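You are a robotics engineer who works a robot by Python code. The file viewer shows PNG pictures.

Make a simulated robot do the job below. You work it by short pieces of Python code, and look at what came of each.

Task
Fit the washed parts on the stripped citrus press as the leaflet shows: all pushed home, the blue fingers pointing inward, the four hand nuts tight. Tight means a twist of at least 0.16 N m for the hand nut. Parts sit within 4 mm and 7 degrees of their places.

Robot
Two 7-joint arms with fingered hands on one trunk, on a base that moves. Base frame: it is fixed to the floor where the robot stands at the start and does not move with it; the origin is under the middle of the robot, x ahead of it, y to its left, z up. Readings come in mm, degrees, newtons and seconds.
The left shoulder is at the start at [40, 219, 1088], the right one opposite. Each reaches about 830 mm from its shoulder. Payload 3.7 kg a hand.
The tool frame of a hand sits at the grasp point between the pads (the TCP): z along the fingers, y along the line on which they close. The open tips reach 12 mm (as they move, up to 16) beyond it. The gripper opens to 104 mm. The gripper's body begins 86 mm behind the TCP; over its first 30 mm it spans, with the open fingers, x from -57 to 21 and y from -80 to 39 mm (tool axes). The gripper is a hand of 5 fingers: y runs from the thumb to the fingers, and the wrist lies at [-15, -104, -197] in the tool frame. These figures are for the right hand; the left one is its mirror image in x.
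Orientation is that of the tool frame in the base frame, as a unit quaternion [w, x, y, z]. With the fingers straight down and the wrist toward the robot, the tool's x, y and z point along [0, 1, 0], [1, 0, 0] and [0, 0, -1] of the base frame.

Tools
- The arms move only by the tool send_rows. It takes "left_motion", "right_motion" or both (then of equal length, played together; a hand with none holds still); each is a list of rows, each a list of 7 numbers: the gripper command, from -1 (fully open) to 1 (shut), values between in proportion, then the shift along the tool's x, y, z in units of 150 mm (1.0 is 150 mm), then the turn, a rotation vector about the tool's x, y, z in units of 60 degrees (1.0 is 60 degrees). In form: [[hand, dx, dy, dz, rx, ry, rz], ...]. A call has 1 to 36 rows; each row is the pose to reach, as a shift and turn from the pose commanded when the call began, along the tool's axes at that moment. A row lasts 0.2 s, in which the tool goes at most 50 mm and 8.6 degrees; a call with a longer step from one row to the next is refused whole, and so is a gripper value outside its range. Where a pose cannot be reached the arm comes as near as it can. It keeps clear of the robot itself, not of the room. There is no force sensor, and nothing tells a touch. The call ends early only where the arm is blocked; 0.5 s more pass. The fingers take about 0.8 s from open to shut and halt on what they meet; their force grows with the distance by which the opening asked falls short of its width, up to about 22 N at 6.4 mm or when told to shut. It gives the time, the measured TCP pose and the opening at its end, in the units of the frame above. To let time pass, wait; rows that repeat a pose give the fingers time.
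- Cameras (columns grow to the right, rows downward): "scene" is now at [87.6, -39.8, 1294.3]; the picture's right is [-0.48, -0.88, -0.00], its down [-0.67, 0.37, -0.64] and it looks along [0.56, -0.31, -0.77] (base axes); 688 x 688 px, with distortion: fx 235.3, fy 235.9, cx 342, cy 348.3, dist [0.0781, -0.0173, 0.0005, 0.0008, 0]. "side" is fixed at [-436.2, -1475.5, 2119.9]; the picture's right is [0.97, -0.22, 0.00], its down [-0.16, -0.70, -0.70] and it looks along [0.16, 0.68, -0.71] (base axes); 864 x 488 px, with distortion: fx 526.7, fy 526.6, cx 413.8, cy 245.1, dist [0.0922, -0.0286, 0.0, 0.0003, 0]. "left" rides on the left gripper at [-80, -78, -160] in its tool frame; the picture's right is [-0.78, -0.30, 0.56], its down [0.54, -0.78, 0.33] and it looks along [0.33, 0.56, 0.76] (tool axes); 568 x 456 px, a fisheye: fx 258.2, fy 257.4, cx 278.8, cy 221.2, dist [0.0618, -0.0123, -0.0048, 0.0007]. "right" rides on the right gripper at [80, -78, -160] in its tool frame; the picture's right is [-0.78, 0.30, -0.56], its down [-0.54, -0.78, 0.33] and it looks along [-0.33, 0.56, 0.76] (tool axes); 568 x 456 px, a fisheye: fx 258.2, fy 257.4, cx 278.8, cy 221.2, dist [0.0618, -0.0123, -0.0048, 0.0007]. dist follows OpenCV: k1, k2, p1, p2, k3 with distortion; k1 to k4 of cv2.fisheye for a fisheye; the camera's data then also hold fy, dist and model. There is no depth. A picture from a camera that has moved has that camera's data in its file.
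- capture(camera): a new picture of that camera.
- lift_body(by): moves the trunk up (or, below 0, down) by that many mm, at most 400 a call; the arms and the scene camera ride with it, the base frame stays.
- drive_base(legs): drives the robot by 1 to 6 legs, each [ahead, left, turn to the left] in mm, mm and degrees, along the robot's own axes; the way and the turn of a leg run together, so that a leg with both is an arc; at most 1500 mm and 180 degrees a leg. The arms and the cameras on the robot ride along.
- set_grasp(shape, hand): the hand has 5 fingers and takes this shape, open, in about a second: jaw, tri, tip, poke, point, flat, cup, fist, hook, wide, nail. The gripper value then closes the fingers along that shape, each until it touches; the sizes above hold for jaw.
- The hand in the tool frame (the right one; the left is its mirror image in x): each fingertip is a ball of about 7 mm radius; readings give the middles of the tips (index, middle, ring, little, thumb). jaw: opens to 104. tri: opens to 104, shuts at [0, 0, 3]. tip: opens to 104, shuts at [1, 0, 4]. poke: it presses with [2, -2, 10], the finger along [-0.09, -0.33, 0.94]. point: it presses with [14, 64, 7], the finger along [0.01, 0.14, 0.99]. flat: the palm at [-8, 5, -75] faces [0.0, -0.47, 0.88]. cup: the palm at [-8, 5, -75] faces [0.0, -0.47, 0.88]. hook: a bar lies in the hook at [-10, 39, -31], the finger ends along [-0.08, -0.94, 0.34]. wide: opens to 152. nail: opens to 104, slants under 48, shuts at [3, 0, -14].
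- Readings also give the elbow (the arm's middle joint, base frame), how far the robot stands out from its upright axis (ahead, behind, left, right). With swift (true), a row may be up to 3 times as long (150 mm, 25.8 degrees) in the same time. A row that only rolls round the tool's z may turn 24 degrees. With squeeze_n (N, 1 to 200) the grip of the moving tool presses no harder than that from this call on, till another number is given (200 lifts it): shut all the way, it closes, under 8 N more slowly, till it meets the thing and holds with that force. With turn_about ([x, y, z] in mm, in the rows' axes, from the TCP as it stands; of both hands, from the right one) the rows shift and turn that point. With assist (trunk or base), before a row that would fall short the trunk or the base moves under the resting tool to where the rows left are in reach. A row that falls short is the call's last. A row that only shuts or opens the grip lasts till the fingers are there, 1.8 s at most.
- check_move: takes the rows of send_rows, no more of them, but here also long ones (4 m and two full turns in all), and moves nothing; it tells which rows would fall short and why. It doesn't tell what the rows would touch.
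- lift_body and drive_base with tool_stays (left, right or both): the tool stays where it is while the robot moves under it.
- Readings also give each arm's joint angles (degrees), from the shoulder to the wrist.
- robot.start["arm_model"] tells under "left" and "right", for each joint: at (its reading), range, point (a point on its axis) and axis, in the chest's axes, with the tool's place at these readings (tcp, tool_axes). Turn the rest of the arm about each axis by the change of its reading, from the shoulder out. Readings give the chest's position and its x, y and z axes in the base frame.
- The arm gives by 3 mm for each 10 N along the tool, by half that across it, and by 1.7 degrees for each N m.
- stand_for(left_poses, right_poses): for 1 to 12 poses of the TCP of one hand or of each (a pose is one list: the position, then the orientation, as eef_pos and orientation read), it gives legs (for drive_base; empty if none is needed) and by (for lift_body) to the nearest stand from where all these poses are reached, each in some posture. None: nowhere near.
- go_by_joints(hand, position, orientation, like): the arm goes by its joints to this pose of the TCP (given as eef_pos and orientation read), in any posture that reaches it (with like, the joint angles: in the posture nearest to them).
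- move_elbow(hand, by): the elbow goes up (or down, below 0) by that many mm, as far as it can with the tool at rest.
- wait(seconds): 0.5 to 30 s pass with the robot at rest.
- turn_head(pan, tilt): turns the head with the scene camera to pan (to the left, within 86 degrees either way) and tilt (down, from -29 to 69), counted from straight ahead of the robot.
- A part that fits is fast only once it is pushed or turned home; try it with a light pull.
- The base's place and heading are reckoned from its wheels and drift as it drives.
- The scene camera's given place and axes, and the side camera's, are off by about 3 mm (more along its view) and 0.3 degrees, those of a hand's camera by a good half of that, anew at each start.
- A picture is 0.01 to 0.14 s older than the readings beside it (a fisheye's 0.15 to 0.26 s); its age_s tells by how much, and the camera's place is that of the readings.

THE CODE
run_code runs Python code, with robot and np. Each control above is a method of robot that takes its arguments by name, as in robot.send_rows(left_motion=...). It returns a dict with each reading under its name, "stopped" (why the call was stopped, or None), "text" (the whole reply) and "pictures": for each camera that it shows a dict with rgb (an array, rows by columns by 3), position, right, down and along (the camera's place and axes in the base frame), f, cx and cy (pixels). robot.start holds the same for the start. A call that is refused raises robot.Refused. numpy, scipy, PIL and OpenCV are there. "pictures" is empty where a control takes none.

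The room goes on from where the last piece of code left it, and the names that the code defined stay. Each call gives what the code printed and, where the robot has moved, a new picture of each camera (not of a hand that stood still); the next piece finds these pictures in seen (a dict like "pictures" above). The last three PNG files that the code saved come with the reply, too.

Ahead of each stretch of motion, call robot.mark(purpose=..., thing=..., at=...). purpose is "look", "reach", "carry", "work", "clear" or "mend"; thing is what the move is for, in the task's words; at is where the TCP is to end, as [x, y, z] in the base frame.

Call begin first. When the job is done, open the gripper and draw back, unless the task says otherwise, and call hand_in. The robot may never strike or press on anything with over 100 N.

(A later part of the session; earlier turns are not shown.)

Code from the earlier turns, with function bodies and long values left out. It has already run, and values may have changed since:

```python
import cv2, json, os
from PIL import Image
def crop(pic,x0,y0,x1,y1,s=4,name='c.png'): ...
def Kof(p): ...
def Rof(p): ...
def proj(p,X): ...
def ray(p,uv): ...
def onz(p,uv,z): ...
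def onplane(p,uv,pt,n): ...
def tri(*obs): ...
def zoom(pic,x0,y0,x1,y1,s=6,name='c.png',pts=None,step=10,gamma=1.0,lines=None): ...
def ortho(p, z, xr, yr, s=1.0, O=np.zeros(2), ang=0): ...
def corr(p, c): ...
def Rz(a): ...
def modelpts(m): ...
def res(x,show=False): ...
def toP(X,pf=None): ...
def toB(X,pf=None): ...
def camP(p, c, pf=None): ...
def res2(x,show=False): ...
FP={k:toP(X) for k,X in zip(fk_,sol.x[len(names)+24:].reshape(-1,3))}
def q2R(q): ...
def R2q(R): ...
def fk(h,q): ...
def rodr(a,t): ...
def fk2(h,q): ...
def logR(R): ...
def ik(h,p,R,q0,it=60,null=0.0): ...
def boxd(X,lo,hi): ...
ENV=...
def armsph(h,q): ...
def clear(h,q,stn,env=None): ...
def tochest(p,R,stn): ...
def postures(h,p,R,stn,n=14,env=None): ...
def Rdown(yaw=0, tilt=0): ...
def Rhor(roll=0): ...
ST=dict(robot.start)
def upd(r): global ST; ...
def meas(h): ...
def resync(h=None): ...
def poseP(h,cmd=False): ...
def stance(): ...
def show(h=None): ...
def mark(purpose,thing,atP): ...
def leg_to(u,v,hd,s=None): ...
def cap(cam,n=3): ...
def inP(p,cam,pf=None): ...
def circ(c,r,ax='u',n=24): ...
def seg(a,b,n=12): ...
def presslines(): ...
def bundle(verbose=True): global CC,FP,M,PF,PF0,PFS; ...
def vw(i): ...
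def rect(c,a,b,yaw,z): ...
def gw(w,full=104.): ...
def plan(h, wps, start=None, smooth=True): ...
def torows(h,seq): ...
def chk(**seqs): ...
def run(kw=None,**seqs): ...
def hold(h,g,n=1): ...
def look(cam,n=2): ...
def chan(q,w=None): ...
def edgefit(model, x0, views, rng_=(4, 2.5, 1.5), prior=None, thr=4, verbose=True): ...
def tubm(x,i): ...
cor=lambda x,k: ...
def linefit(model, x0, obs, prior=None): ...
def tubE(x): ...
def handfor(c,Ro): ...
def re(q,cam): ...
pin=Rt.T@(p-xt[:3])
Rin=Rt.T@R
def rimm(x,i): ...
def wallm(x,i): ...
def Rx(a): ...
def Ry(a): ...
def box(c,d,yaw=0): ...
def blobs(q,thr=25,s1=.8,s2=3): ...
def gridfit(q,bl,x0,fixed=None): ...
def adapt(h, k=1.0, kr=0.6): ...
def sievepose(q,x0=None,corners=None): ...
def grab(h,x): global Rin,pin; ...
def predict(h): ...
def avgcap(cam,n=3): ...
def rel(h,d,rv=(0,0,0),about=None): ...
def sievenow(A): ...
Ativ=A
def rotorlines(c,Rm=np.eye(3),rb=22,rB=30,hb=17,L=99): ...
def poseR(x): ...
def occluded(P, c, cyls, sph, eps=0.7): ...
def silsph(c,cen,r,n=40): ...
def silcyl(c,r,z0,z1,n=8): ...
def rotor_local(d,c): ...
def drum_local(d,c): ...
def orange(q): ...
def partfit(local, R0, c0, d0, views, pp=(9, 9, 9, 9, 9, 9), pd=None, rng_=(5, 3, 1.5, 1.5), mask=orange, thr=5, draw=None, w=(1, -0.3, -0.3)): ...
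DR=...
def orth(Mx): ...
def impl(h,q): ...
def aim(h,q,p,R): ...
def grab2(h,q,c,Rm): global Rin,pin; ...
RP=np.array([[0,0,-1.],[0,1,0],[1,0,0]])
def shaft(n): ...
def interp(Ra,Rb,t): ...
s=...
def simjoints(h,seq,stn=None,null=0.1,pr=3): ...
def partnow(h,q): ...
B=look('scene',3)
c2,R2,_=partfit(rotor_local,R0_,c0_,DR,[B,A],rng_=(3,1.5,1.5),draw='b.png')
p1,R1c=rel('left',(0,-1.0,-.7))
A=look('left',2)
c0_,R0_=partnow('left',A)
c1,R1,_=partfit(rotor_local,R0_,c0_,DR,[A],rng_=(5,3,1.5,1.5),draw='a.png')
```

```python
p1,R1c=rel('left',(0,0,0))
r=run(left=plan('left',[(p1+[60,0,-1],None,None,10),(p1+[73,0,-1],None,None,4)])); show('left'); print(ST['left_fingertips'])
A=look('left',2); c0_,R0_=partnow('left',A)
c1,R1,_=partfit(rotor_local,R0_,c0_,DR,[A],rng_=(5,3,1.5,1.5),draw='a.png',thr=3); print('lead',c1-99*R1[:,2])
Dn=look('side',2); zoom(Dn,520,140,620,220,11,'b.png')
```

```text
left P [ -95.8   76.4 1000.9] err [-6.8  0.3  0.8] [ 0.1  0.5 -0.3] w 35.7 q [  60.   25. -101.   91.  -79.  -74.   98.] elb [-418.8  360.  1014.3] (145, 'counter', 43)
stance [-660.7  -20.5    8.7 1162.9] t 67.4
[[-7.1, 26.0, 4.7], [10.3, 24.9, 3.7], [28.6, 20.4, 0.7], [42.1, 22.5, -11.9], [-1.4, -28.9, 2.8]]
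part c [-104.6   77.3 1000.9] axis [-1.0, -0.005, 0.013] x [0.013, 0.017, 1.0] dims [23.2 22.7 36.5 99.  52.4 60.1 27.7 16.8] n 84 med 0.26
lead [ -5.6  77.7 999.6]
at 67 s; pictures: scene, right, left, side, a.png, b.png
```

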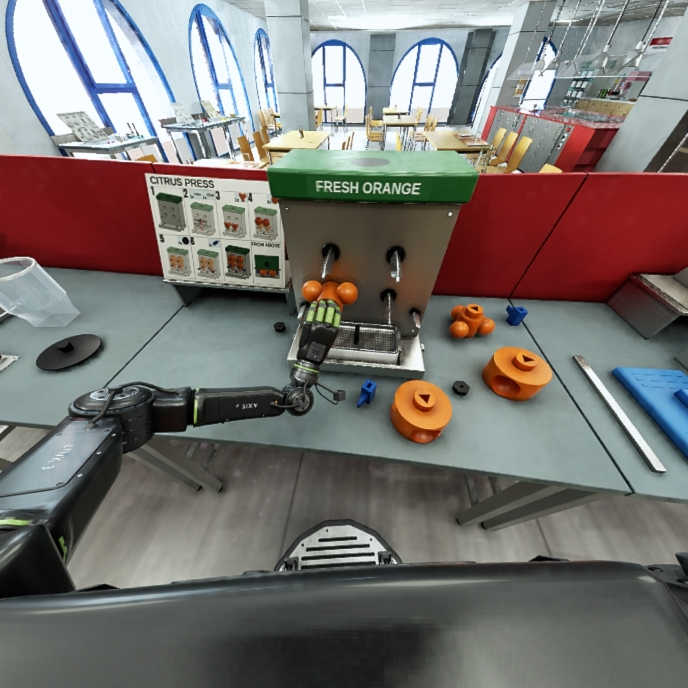

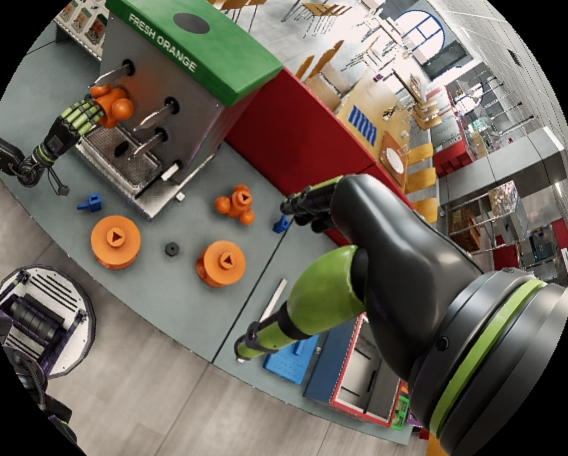

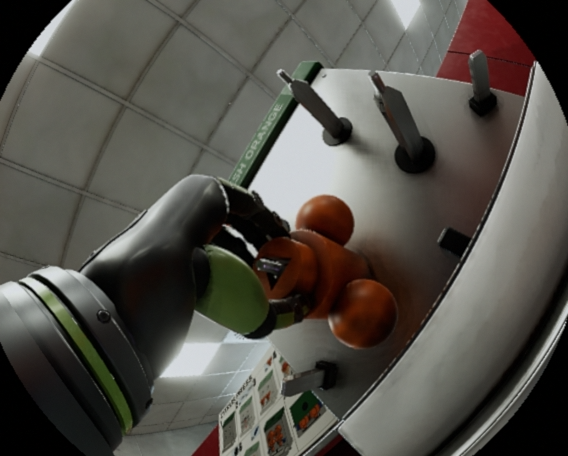

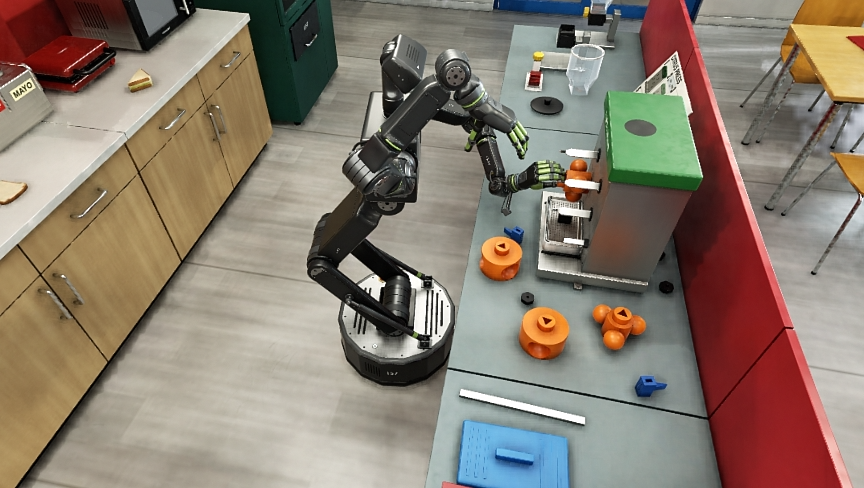

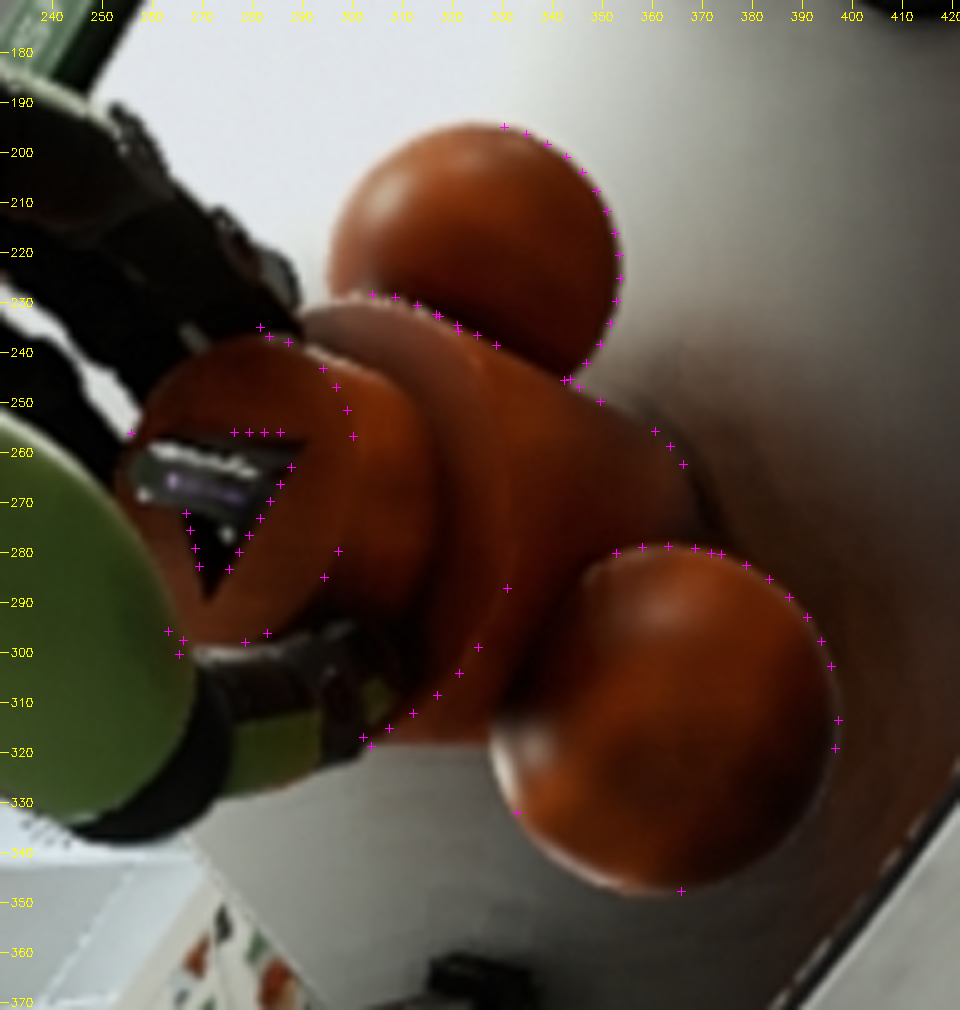

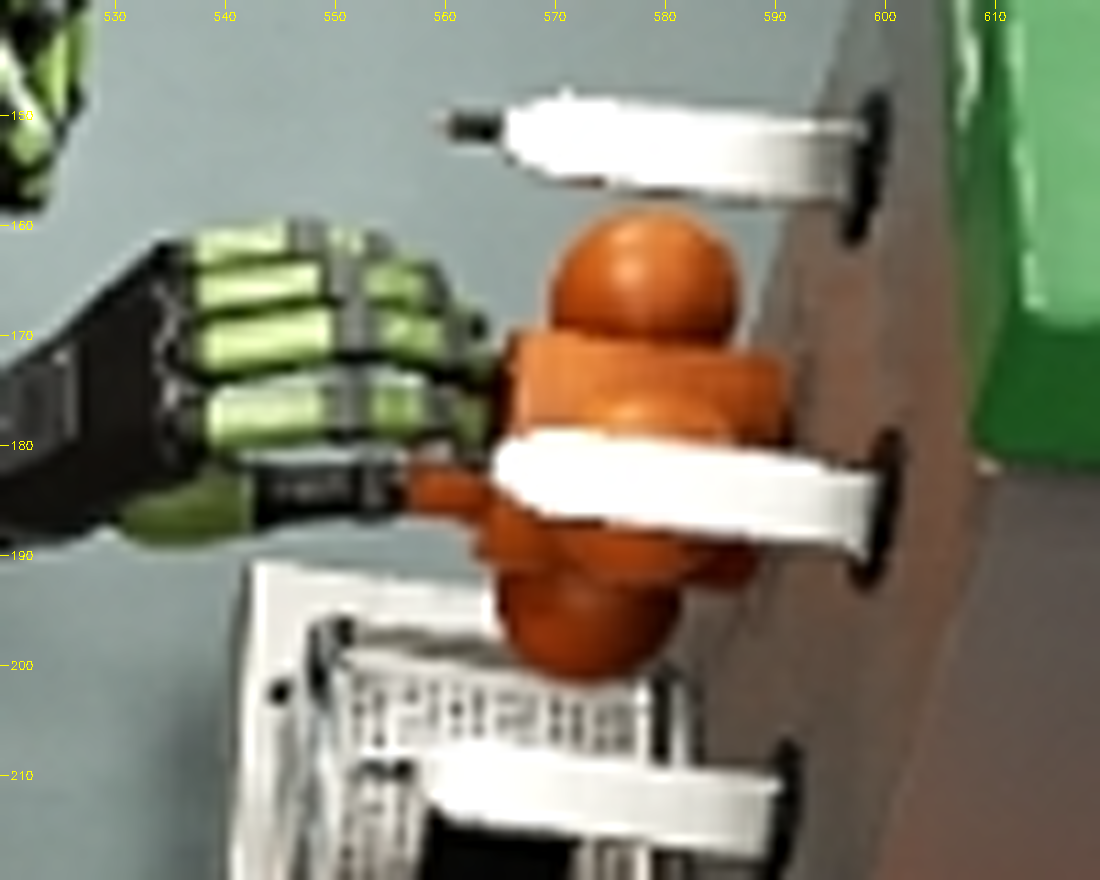

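```python
B=look('scene',3); C=look('right',3)
c2,R2,d2=partfit(rotor_local,RP,c1,DR,[Dn,A,B,C],pp=(5,5,5,.5,.5,2),pd=[.01,1,.01,3,.01,1,.01,.01],rng_=(2,1.5,1.5),thr=3,draw='a.png')
zoom(A,300,50,520,200,6,'b.png',gamma=.55,lines=[circ(shaft(n)+[u,0,0],21.5) for n in('LR','UR') for u in(-2,3)],pts=[shaft(n)+[u,0,0] for n in('LR','UR') for u in(-118.2,-100)])
zoom(A,320,220,420,320,10,'c.png',gamma=.5)
```

```text
part c [-105.    77.1 1000.5] axis [-1.0, -0.006, 0.013] x [0.013, 0.017, 1.0] dims [23.2 19.6 36.5 97.4 52.4 60.4 27.7 16.8] n 465 med 0.39
at 67 s; pictures: a.png, b.png, c.png
```

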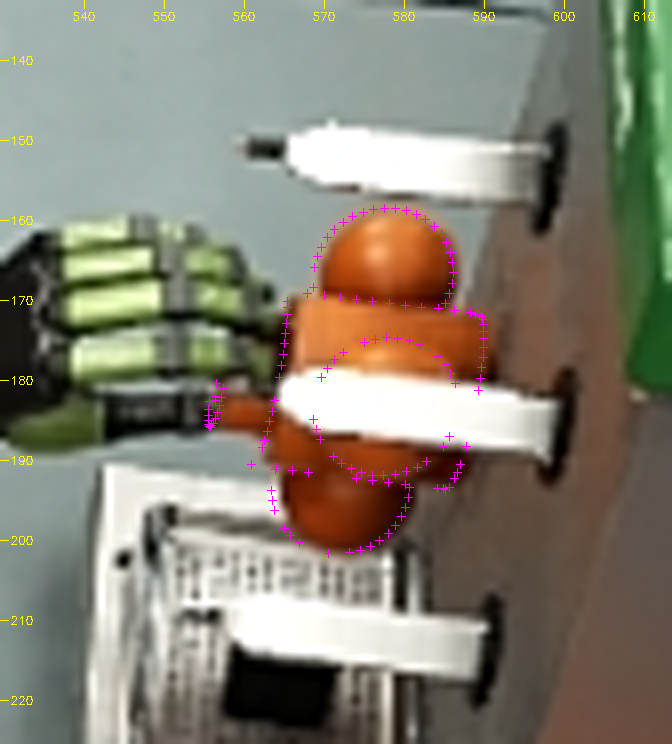

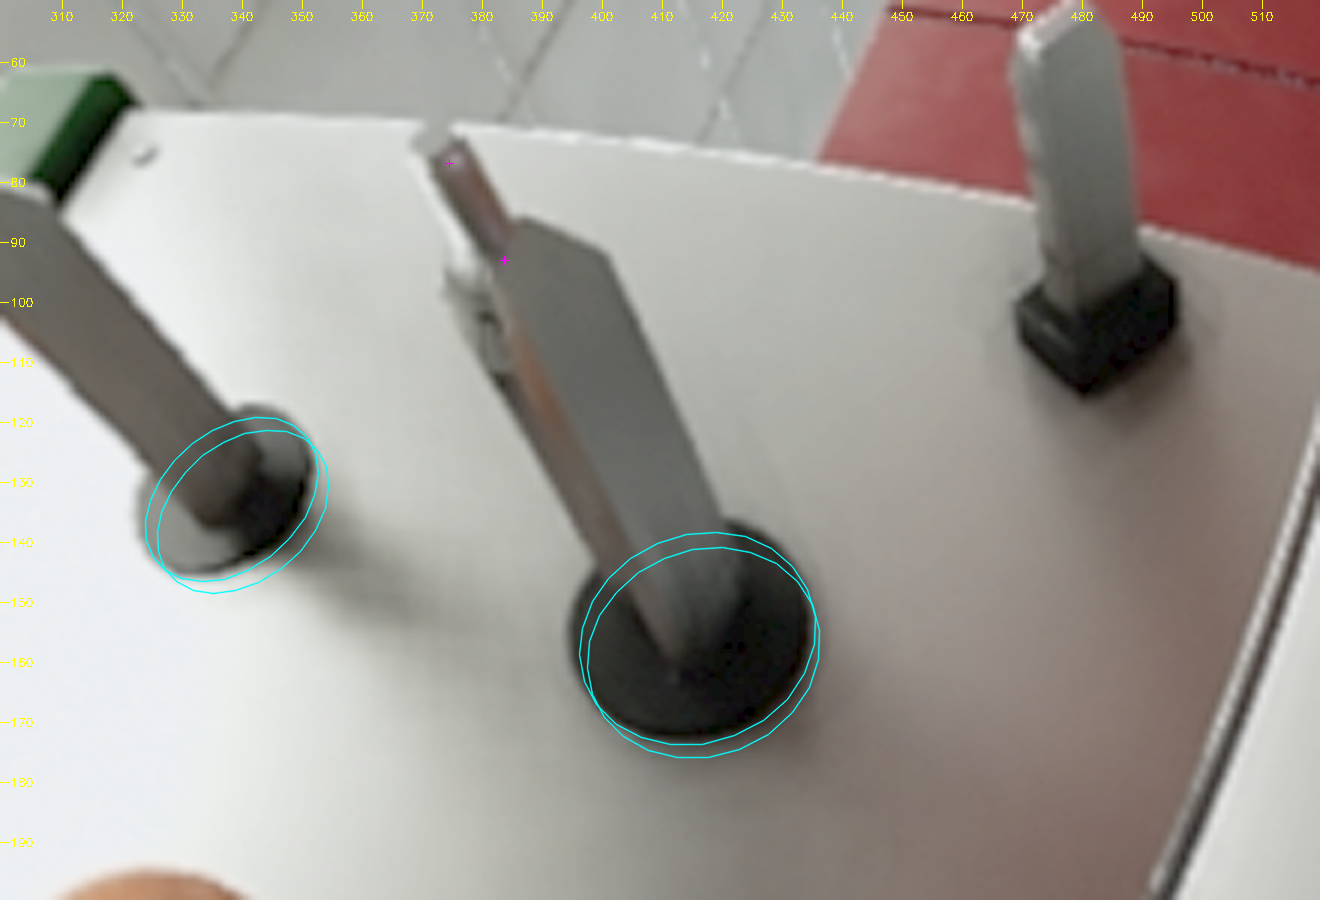

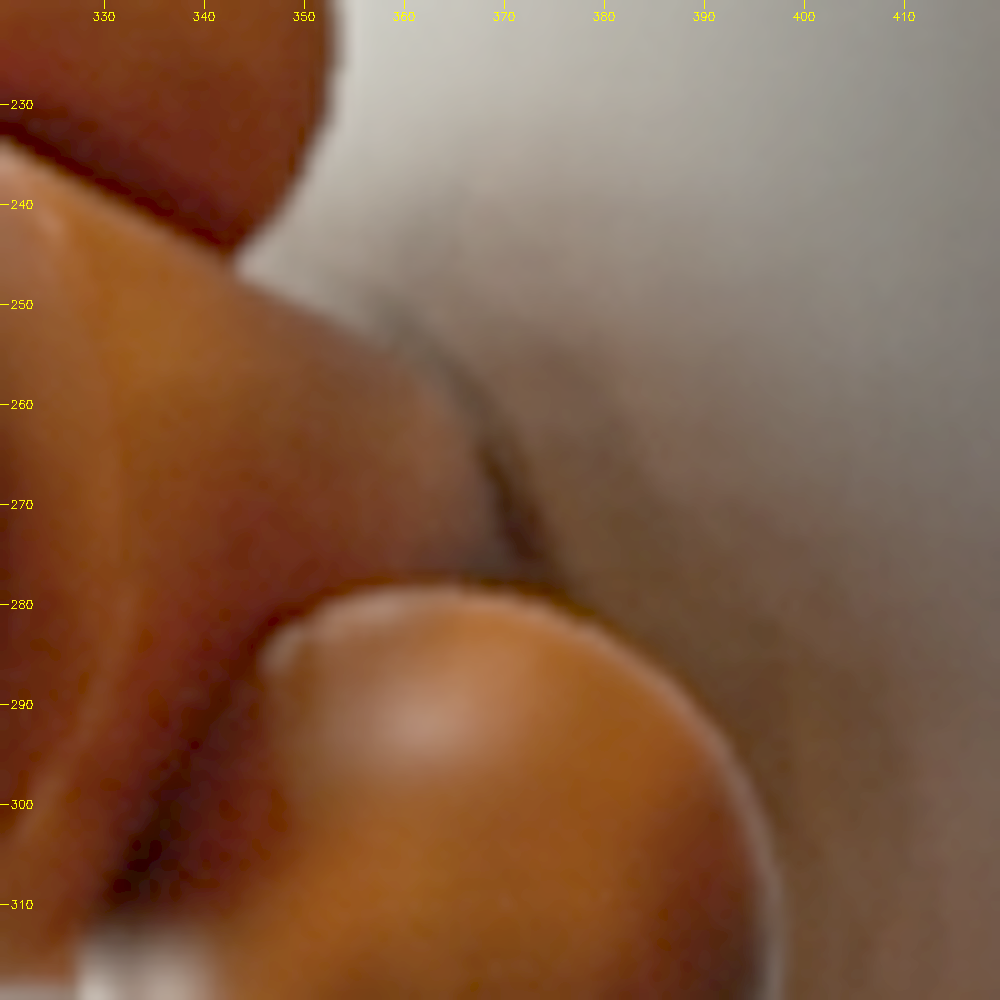

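```python
Apush=A
p1,R1c=rel('left',(-10.5,0,0))
r=run(left=plan('left',[(p1,None,None,3.5)])); show('left'); print(ST['left_fingertips'])
A=look('left',3)
def pair(qs,x0,y0,x1,y1,s,name,gamma=.6):
    Image.fromarray(np.hstack([(255*(cv2.resize(q['rgb'][y0:y1,x0:x1],None,fx=s,fy=s,interpolation=cv2.INTER_CUBIC)/255.)**gamma).astype(np.uint8) for q in qs])).save(name)
pair([Apush,A],240,225,320,305,8,'a.png',.5); print(impl('left',Apush)[0],impl('left',A)[0])
```

```text
left P [ -98.    75.7 1000.2] err [ 1.5 -0.4  0.1] [ 0.2  0.3 -0.2] w 35.4 q [  60.   26. -101.   92.  -80.  -74.   97.] elb [-422.6  360.1 1012.7] (146, 'counter', 46)
stance [-656.6  -20.5    8.7 1165.3] t 68.6
[[-7.1, 26.0, 4.7], [10.3, 24.9, 3.7], [28.6, 20.4, 0.7], [42.1, 22.5, -11.9], [-0.4, -28.9, 3.3]]
[-96.   75.8 998.7] [-97.   75.5 998.5]
at 69 s; pictures: scene, right, side, a.png
```

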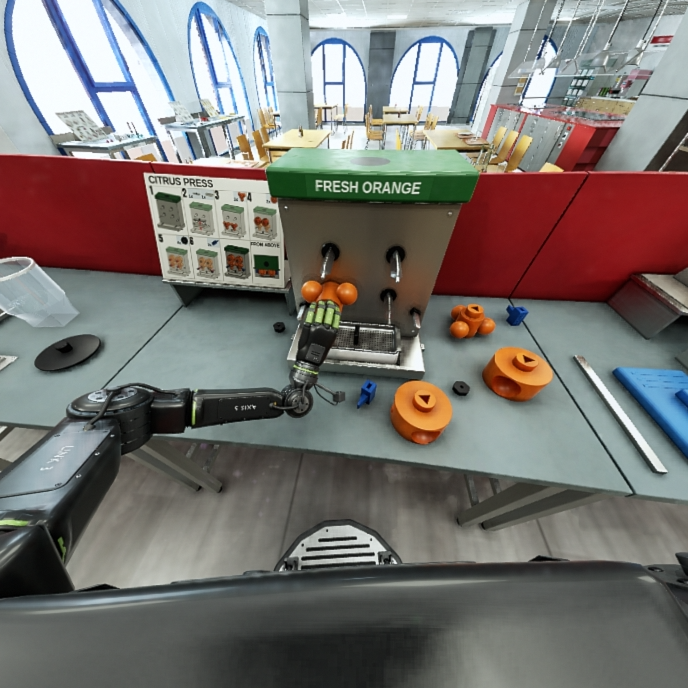

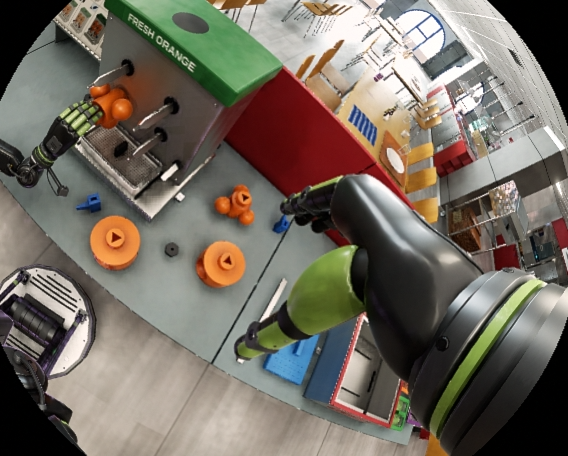

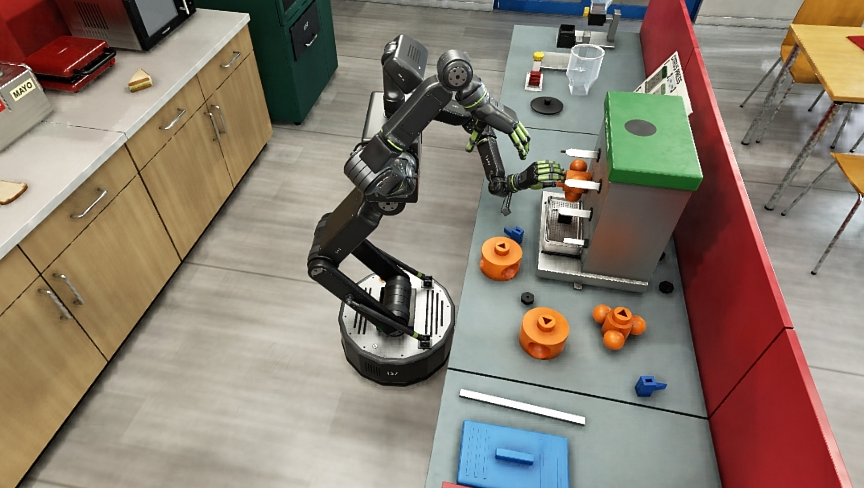

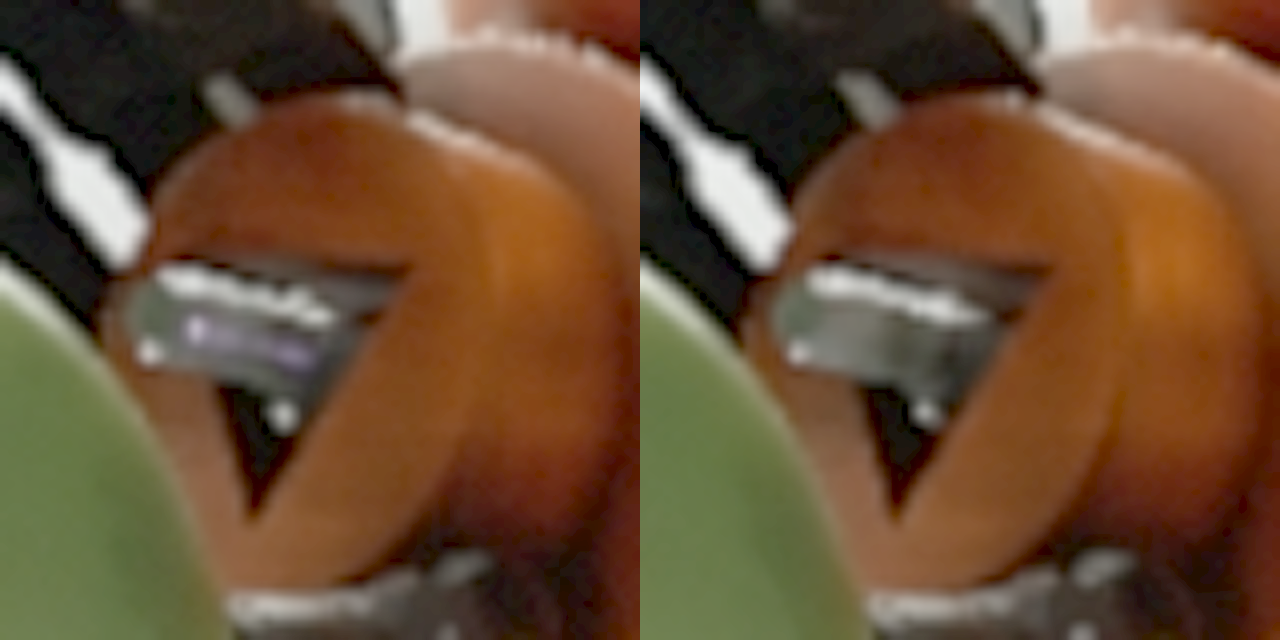

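```python
p1,R1c=rel('left',(-3.2,0,0))
r=run(left=plan('left',[(p1,None,None,3.5)])); show('left'); print(ST['left_fingertips'])
A=look('left',3)
pair([Apush,A],240,225,320,305,8,'a.png',.5); print(impl('left',Apush)[0],impl('left',A)[0])
```

```text
left P [-101.3   76.   999.7] err [ 1.4 -0.  -0.4] [ 0.2  0.3 -0.2] w 35.4 q [  60.   26. -101.   93.  -80.  -74.   97.] elb [-423.7  359.6 1014.3] (146, 'counter', 46)
stance [-656.8  -20.4    8.7 1165.3] t 69.1
[[-7.1, 26.0, 4.7], [10.2, 25.7, 3.1], [28.6, 20.4, 0.7], [42.1, 22.5, -11.9], [-0.4, -28.9, 3.3]]
[-96.   75.8 998.7] [-101.3   76.5  999. ]
at 69 s; pictures: scene, left, side, a.png
```

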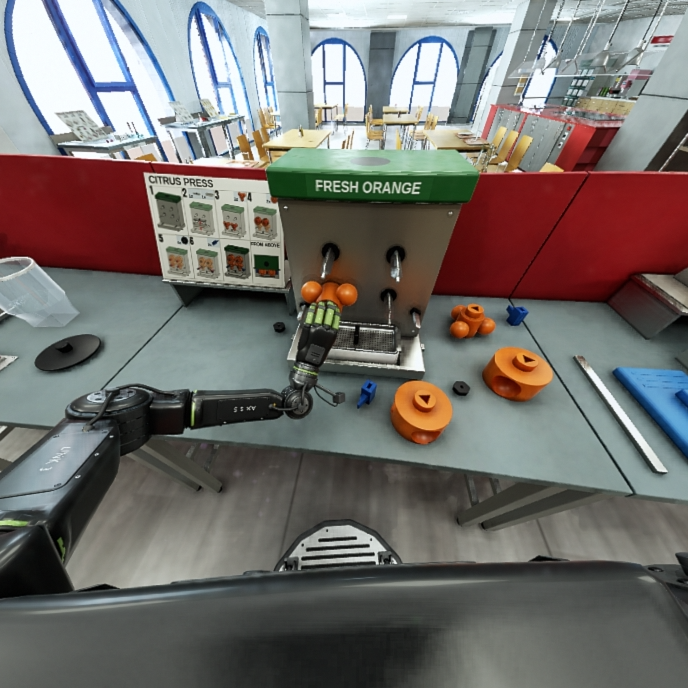

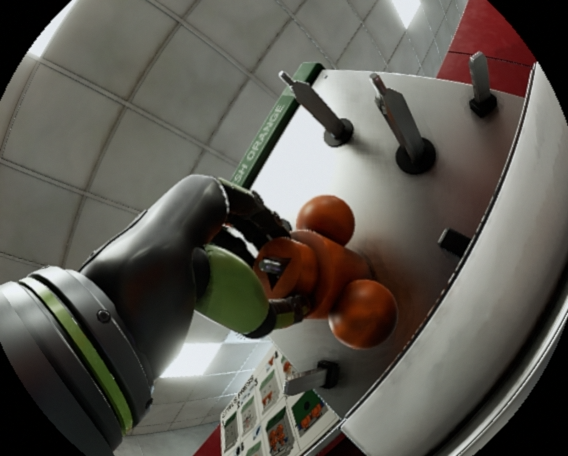

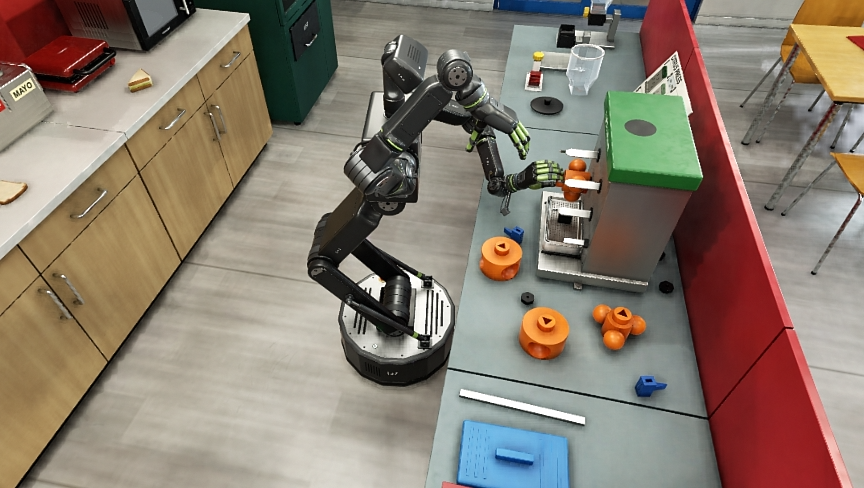

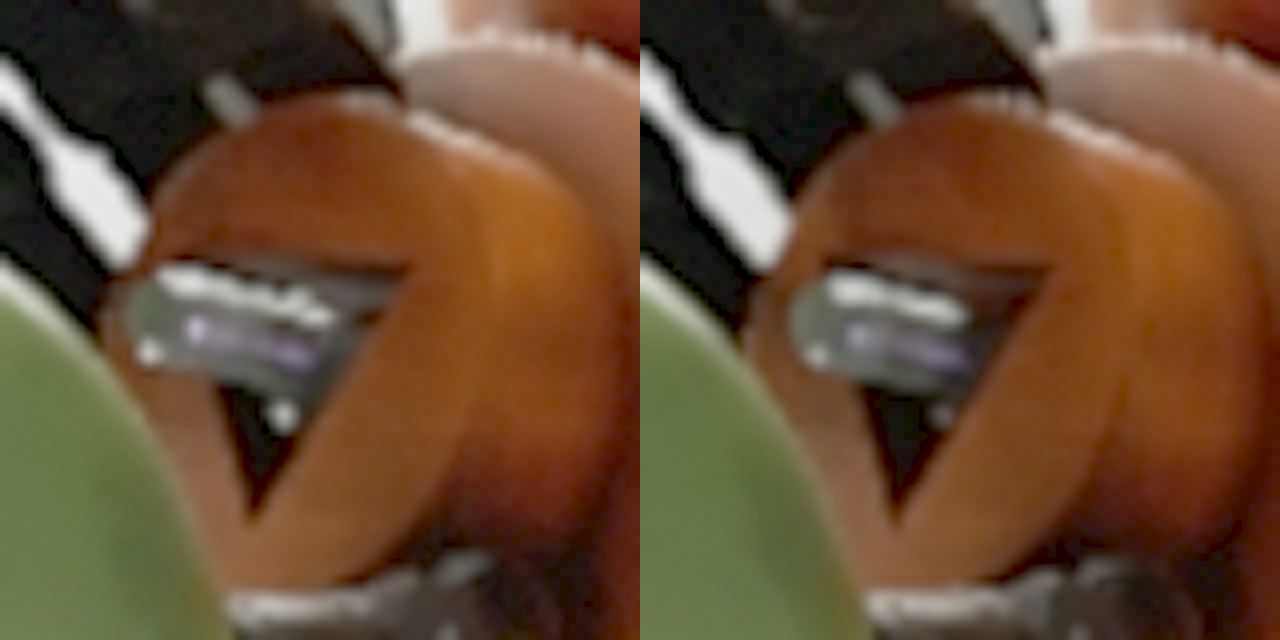

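```python
p1,R1c=rel('left',(17,0,0))
r=run(left=plan('left',[(p1,None,None,3.5)])); show('left'); print(ST['left_fingertips'])
A=look('left',3)
pair([Apush,A],240,225,320,305,8,'a.png',.5); print(impl('left',Apush)[0],impl('left',A)[0])
def onaxis(q,uv,s_):
    r_=ray(q,uv); o=q['position']; t=np.linalg.lstsq(np.stack([r_,-np.array([1.,0,0])],1),s_-o,rcond=None)[0]; return t[1],o+r_*t[0]-s_-[t[1],0,0]
print(onaxis(Apush,(259.3,263.6),shaft('LL')),onaxis(Apush,(274.8,267.8),shaft('LL')))
```

```text
left P [-96.3  73.8 999.9] err [-10.6  -2.3  -0.2] [ 0.2  0.6 -0.4] w 35.8 q [  60.   25. -100.   91.  -79.  -74.   98.] elb [-422.4  360.3 1013.7] (144, 'counter', 43)
stance [-661.1  -19.2    8.7 1163.6] t 70.6
[[-7.1, 26.0, 4.7], [11.0, 24.6, 3.8], [28.6, 20.4, 0.7], [42.1, 22.5, -11.9], [-0.4, -28.9, 3.3]]
[-96.   75.8 998.7] [-94.1  74.1 999.7]
(np.float64(-121.67302460864242), array([ 0. , -1.2,  0.5])) (np.float64(-105.4189484993098), array([ 0. , -1. ,  0.4]))
at 71 s; pictures: scene, right, left, side, a.png
```

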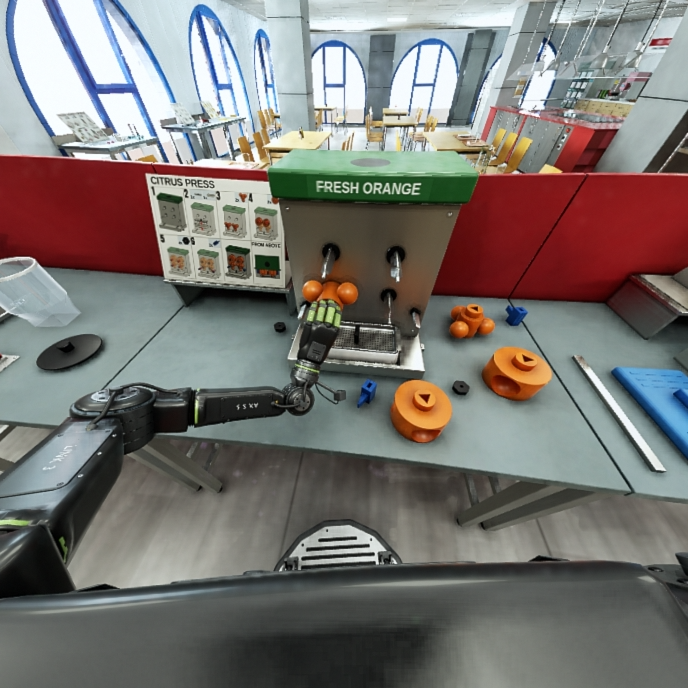

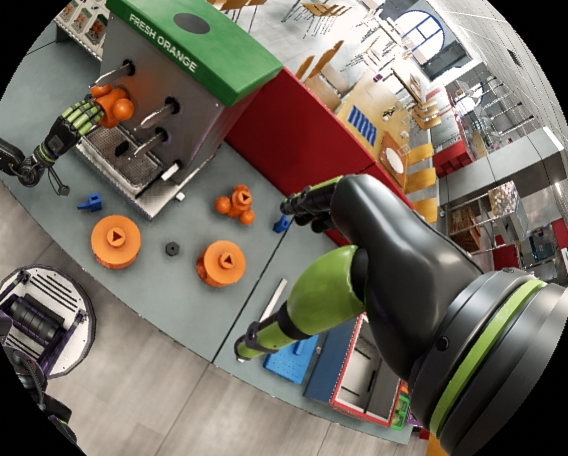

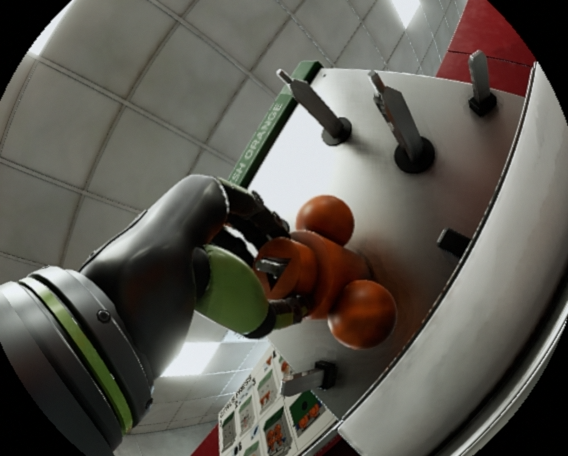

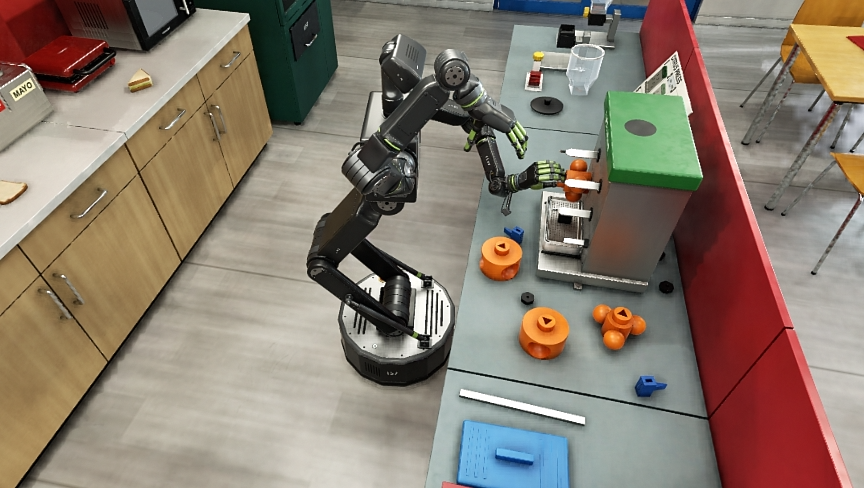

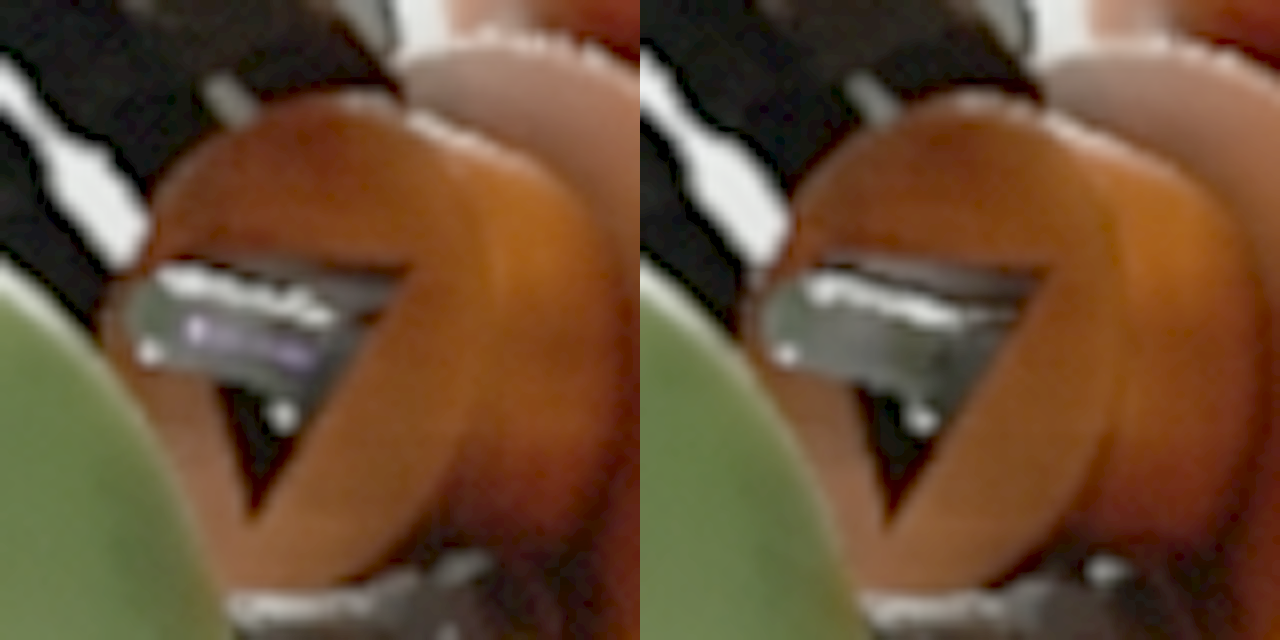

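```python
p,R=poseP('left',True)
mark('clear','left ball rotor',(-190,70,1005))
r=run(left=plan('left',[(p+[-8.5,0,0],None,None,5)],smooth=False))
r=run(left=hold('left',gw(68)))
r=run(left=plan('left',[(p+[-60,0,0],None,None,22),(p+[-100,-6,8],None,None,30)])); show('left')
A=look('left',3); B=look('scene',3); C=look('right',3); Dn=look('side',3)
DR[1]=21.; DR[3]=99.5
c,Rm,_=partfit(rotor_local,RP,shaft('LL')+[-102,0,0],DR,[A,B,Dn],pp=(5,5,5,.5,.5,2),rng_=(3,1.5,1.5),thr=3)
print([onz(vw(5),uv,899)-FP['rR'] for uv in[(450.2,104.8),(444.7,111),(453.7,110.3)]])
cR,RR,_=partfit(rotor_local,Rz(-5),FP['rR'],DR,[vw(5),B,C,Dn,vw(0)],pp=(5,5,2,.01,.01,20),rng_=(4,3,1.5,1.5),draw='a.png')
cD1,RD1,DD=partfit(drum_local,Rz(-54),FP['d1'],[23.2,21,61,99.5,16.8],[re(Ativ,'left'),B,C,Dn,vw(1),vw(5)],pp=(5,5,2,.01,.01,20),pd=[1,2,3,2,1],rng_=(4,3,1.5,1.5),draw='b.png')
cD2,RD2,_=partfit(drum_local,Rz(19),(FP['d2a']+FP['d2b']+FP['d2c'])/3,DD,[B,C,Dn,vw(1),vw(5),vw(0)],pp=(5,5,2,.01,.01,20),rng_=(3,1.5,1.5),draw='c.png')
```

```text
left P [-184.    69.6 1007.1] err [ 1.7 -0.4 -1. ] [0.3 0.1 0.1] w 68.5 q [  56.   31. -104.  109.  -82.  -81.   85.] elb [-446.6  385.2 1007.6] (136, 'counter', 50)
stance [-659.1  -18.     8.7 1166.1] t 74.7
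part c [-103.7   76.2  999.6] axis [-1.0, -0.003, 0.0] x [0.0, 0.016, 1.0] dims [23.2 21.  36.5 99.5 52.4 60.1 27.7 16.8] n 499 med 0.49
[array([10.8, -9.3,  1. ]), array([ 0. , 16.3,  1. ]), array([-11.6,  -6.2,   1. ])]
part c [ 103.6 -369.9  897.7] axis [-0.0, -0.0, 1.0] x [0.951, -0.308, 0.0] dims [23.2 21.  36.5 99.5 52.4 60.1 27.7 16.8] n 736 med 0.47
part c [-252.6 -170.6  896.3] axis [-0.0, -0.0, 1.0] x [0.606, -0.795, -0.0] dims [23.4 21.3 65.2 89.7 15.9] n 981 med 0.23
part c [-103.7 -441.4  897.1] axis [-0.0, 0.0, 1.0] x [0.929, 0.369, 0.0] dims [23.4 21.3 65.2 89.7 15.9] n 966 med 0.21
at 75 s; pictures: scene, right, left, side, a.png, b.png, c.png
```

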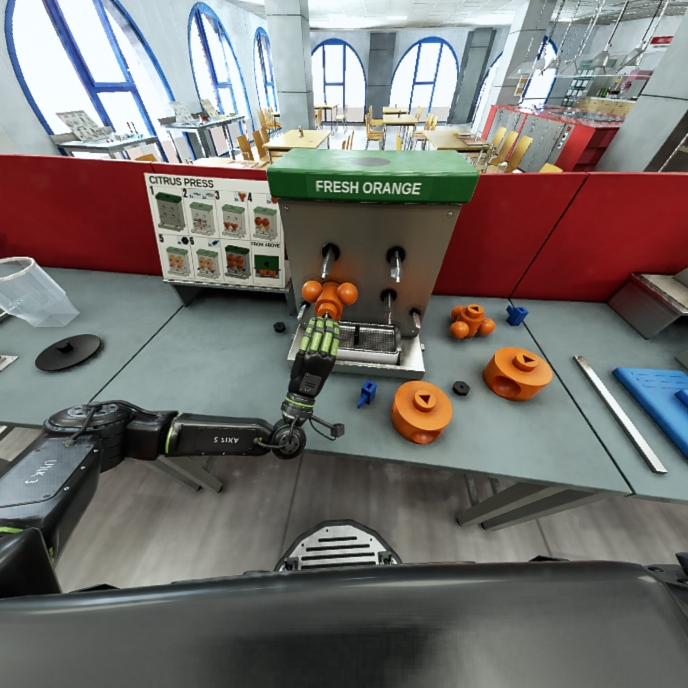

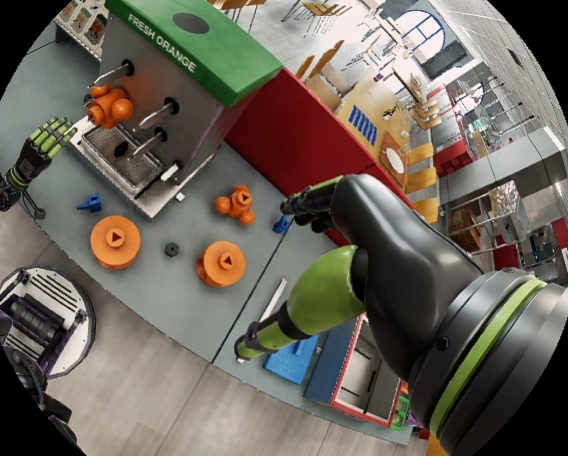

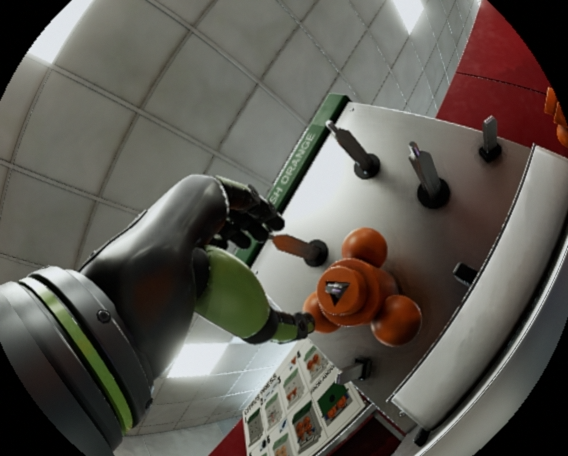

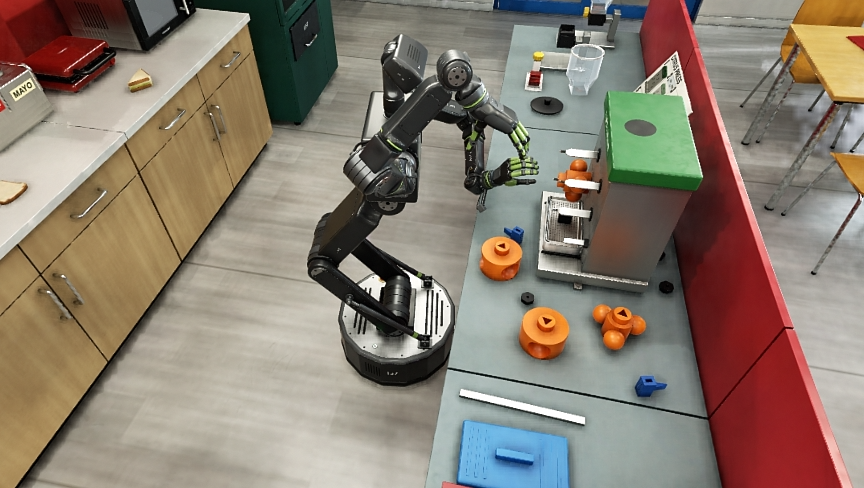

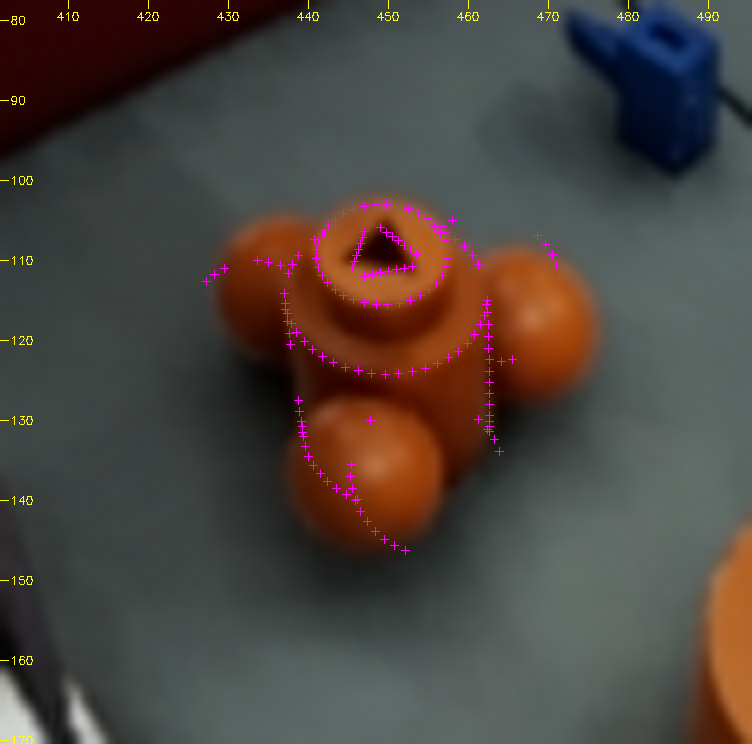

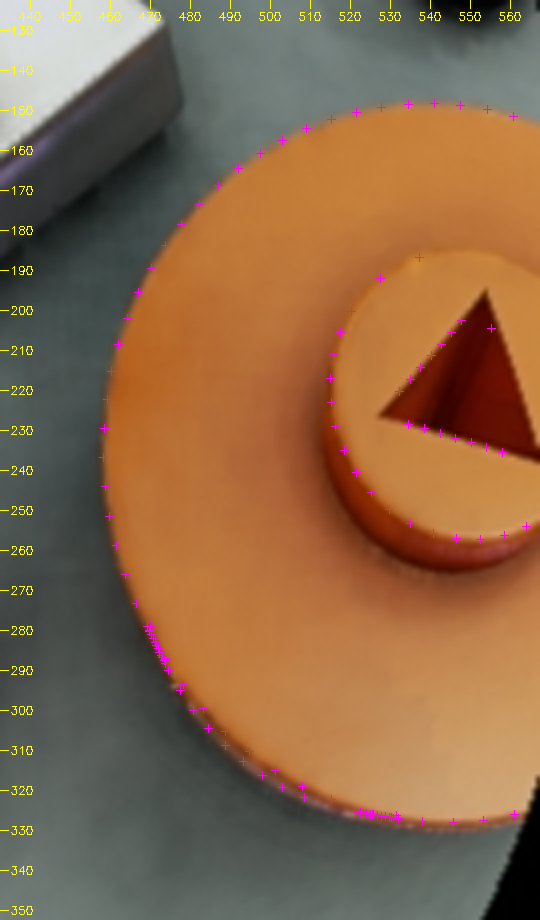

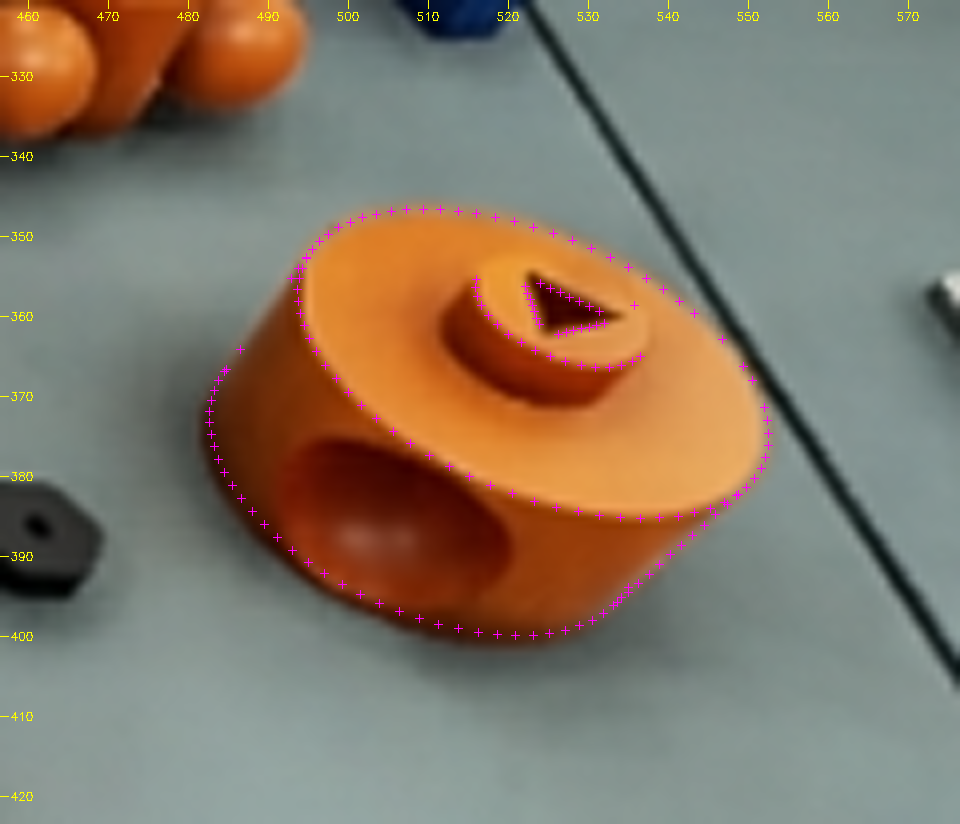

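```python
qs=look('scene',3); qr=look('right',3); qd=look('side',3)
zoom(qs,0,0,688,688,1.6,'a.png'); zoom(qr,0,0,568,456,2,'b.png'); zoom(qd,300,50,700,350,3,'c.png')
show('left'); show('right'); print(stance())
print(ENV)
```

```text
left P [-184.    69.6 1007.1] err [ 1.7 -0.4 -1. ] [0.3 0.1 0.1] w 68.5 q [  56.   31. -104.  109.  -82.  -81.   85.] elb [-446.6  385.2 1007.6] (136, 'counter', 50)
stance [-659.1  -18.     8.7 1166.1] t 74.7
right P [-310.3 -365.6 1400.9] err [0.4 1.  0. ] [ 0.1  0.1 -0.1] w 103.8 q [  15.  130.   33.   79.  -54.  101. -168.] elb [-589.6 -466.  1377.2] (172, 'counter', 438)
stance [-659.1  -18.     8.7 1166.1] t 74.7
[-659.1  -18.     8.7 1166.1]
{'counter': ((-360, -2000, 760), (321, 2000, 799.3)), 'wall': ((321, -2000, 700), (355, 2000, 1203)), 'body': ((3, -190, 849), (201, 190, 1225)), 'lid': ((-9, -198, 1223), (206, 198, 1269)), 'plate': ((-131, -198, 809), (201, 198, 849)), 'shL': ((-118, 64, 990), (3, 92, 1130)), 'shR': ((-118, -92, 990), (3, -64, 1130)), 'leaf': ((130, 225, 809), (316, 700, 1200))}
at 75 s; pictures: a.png, b.png, c.png
```

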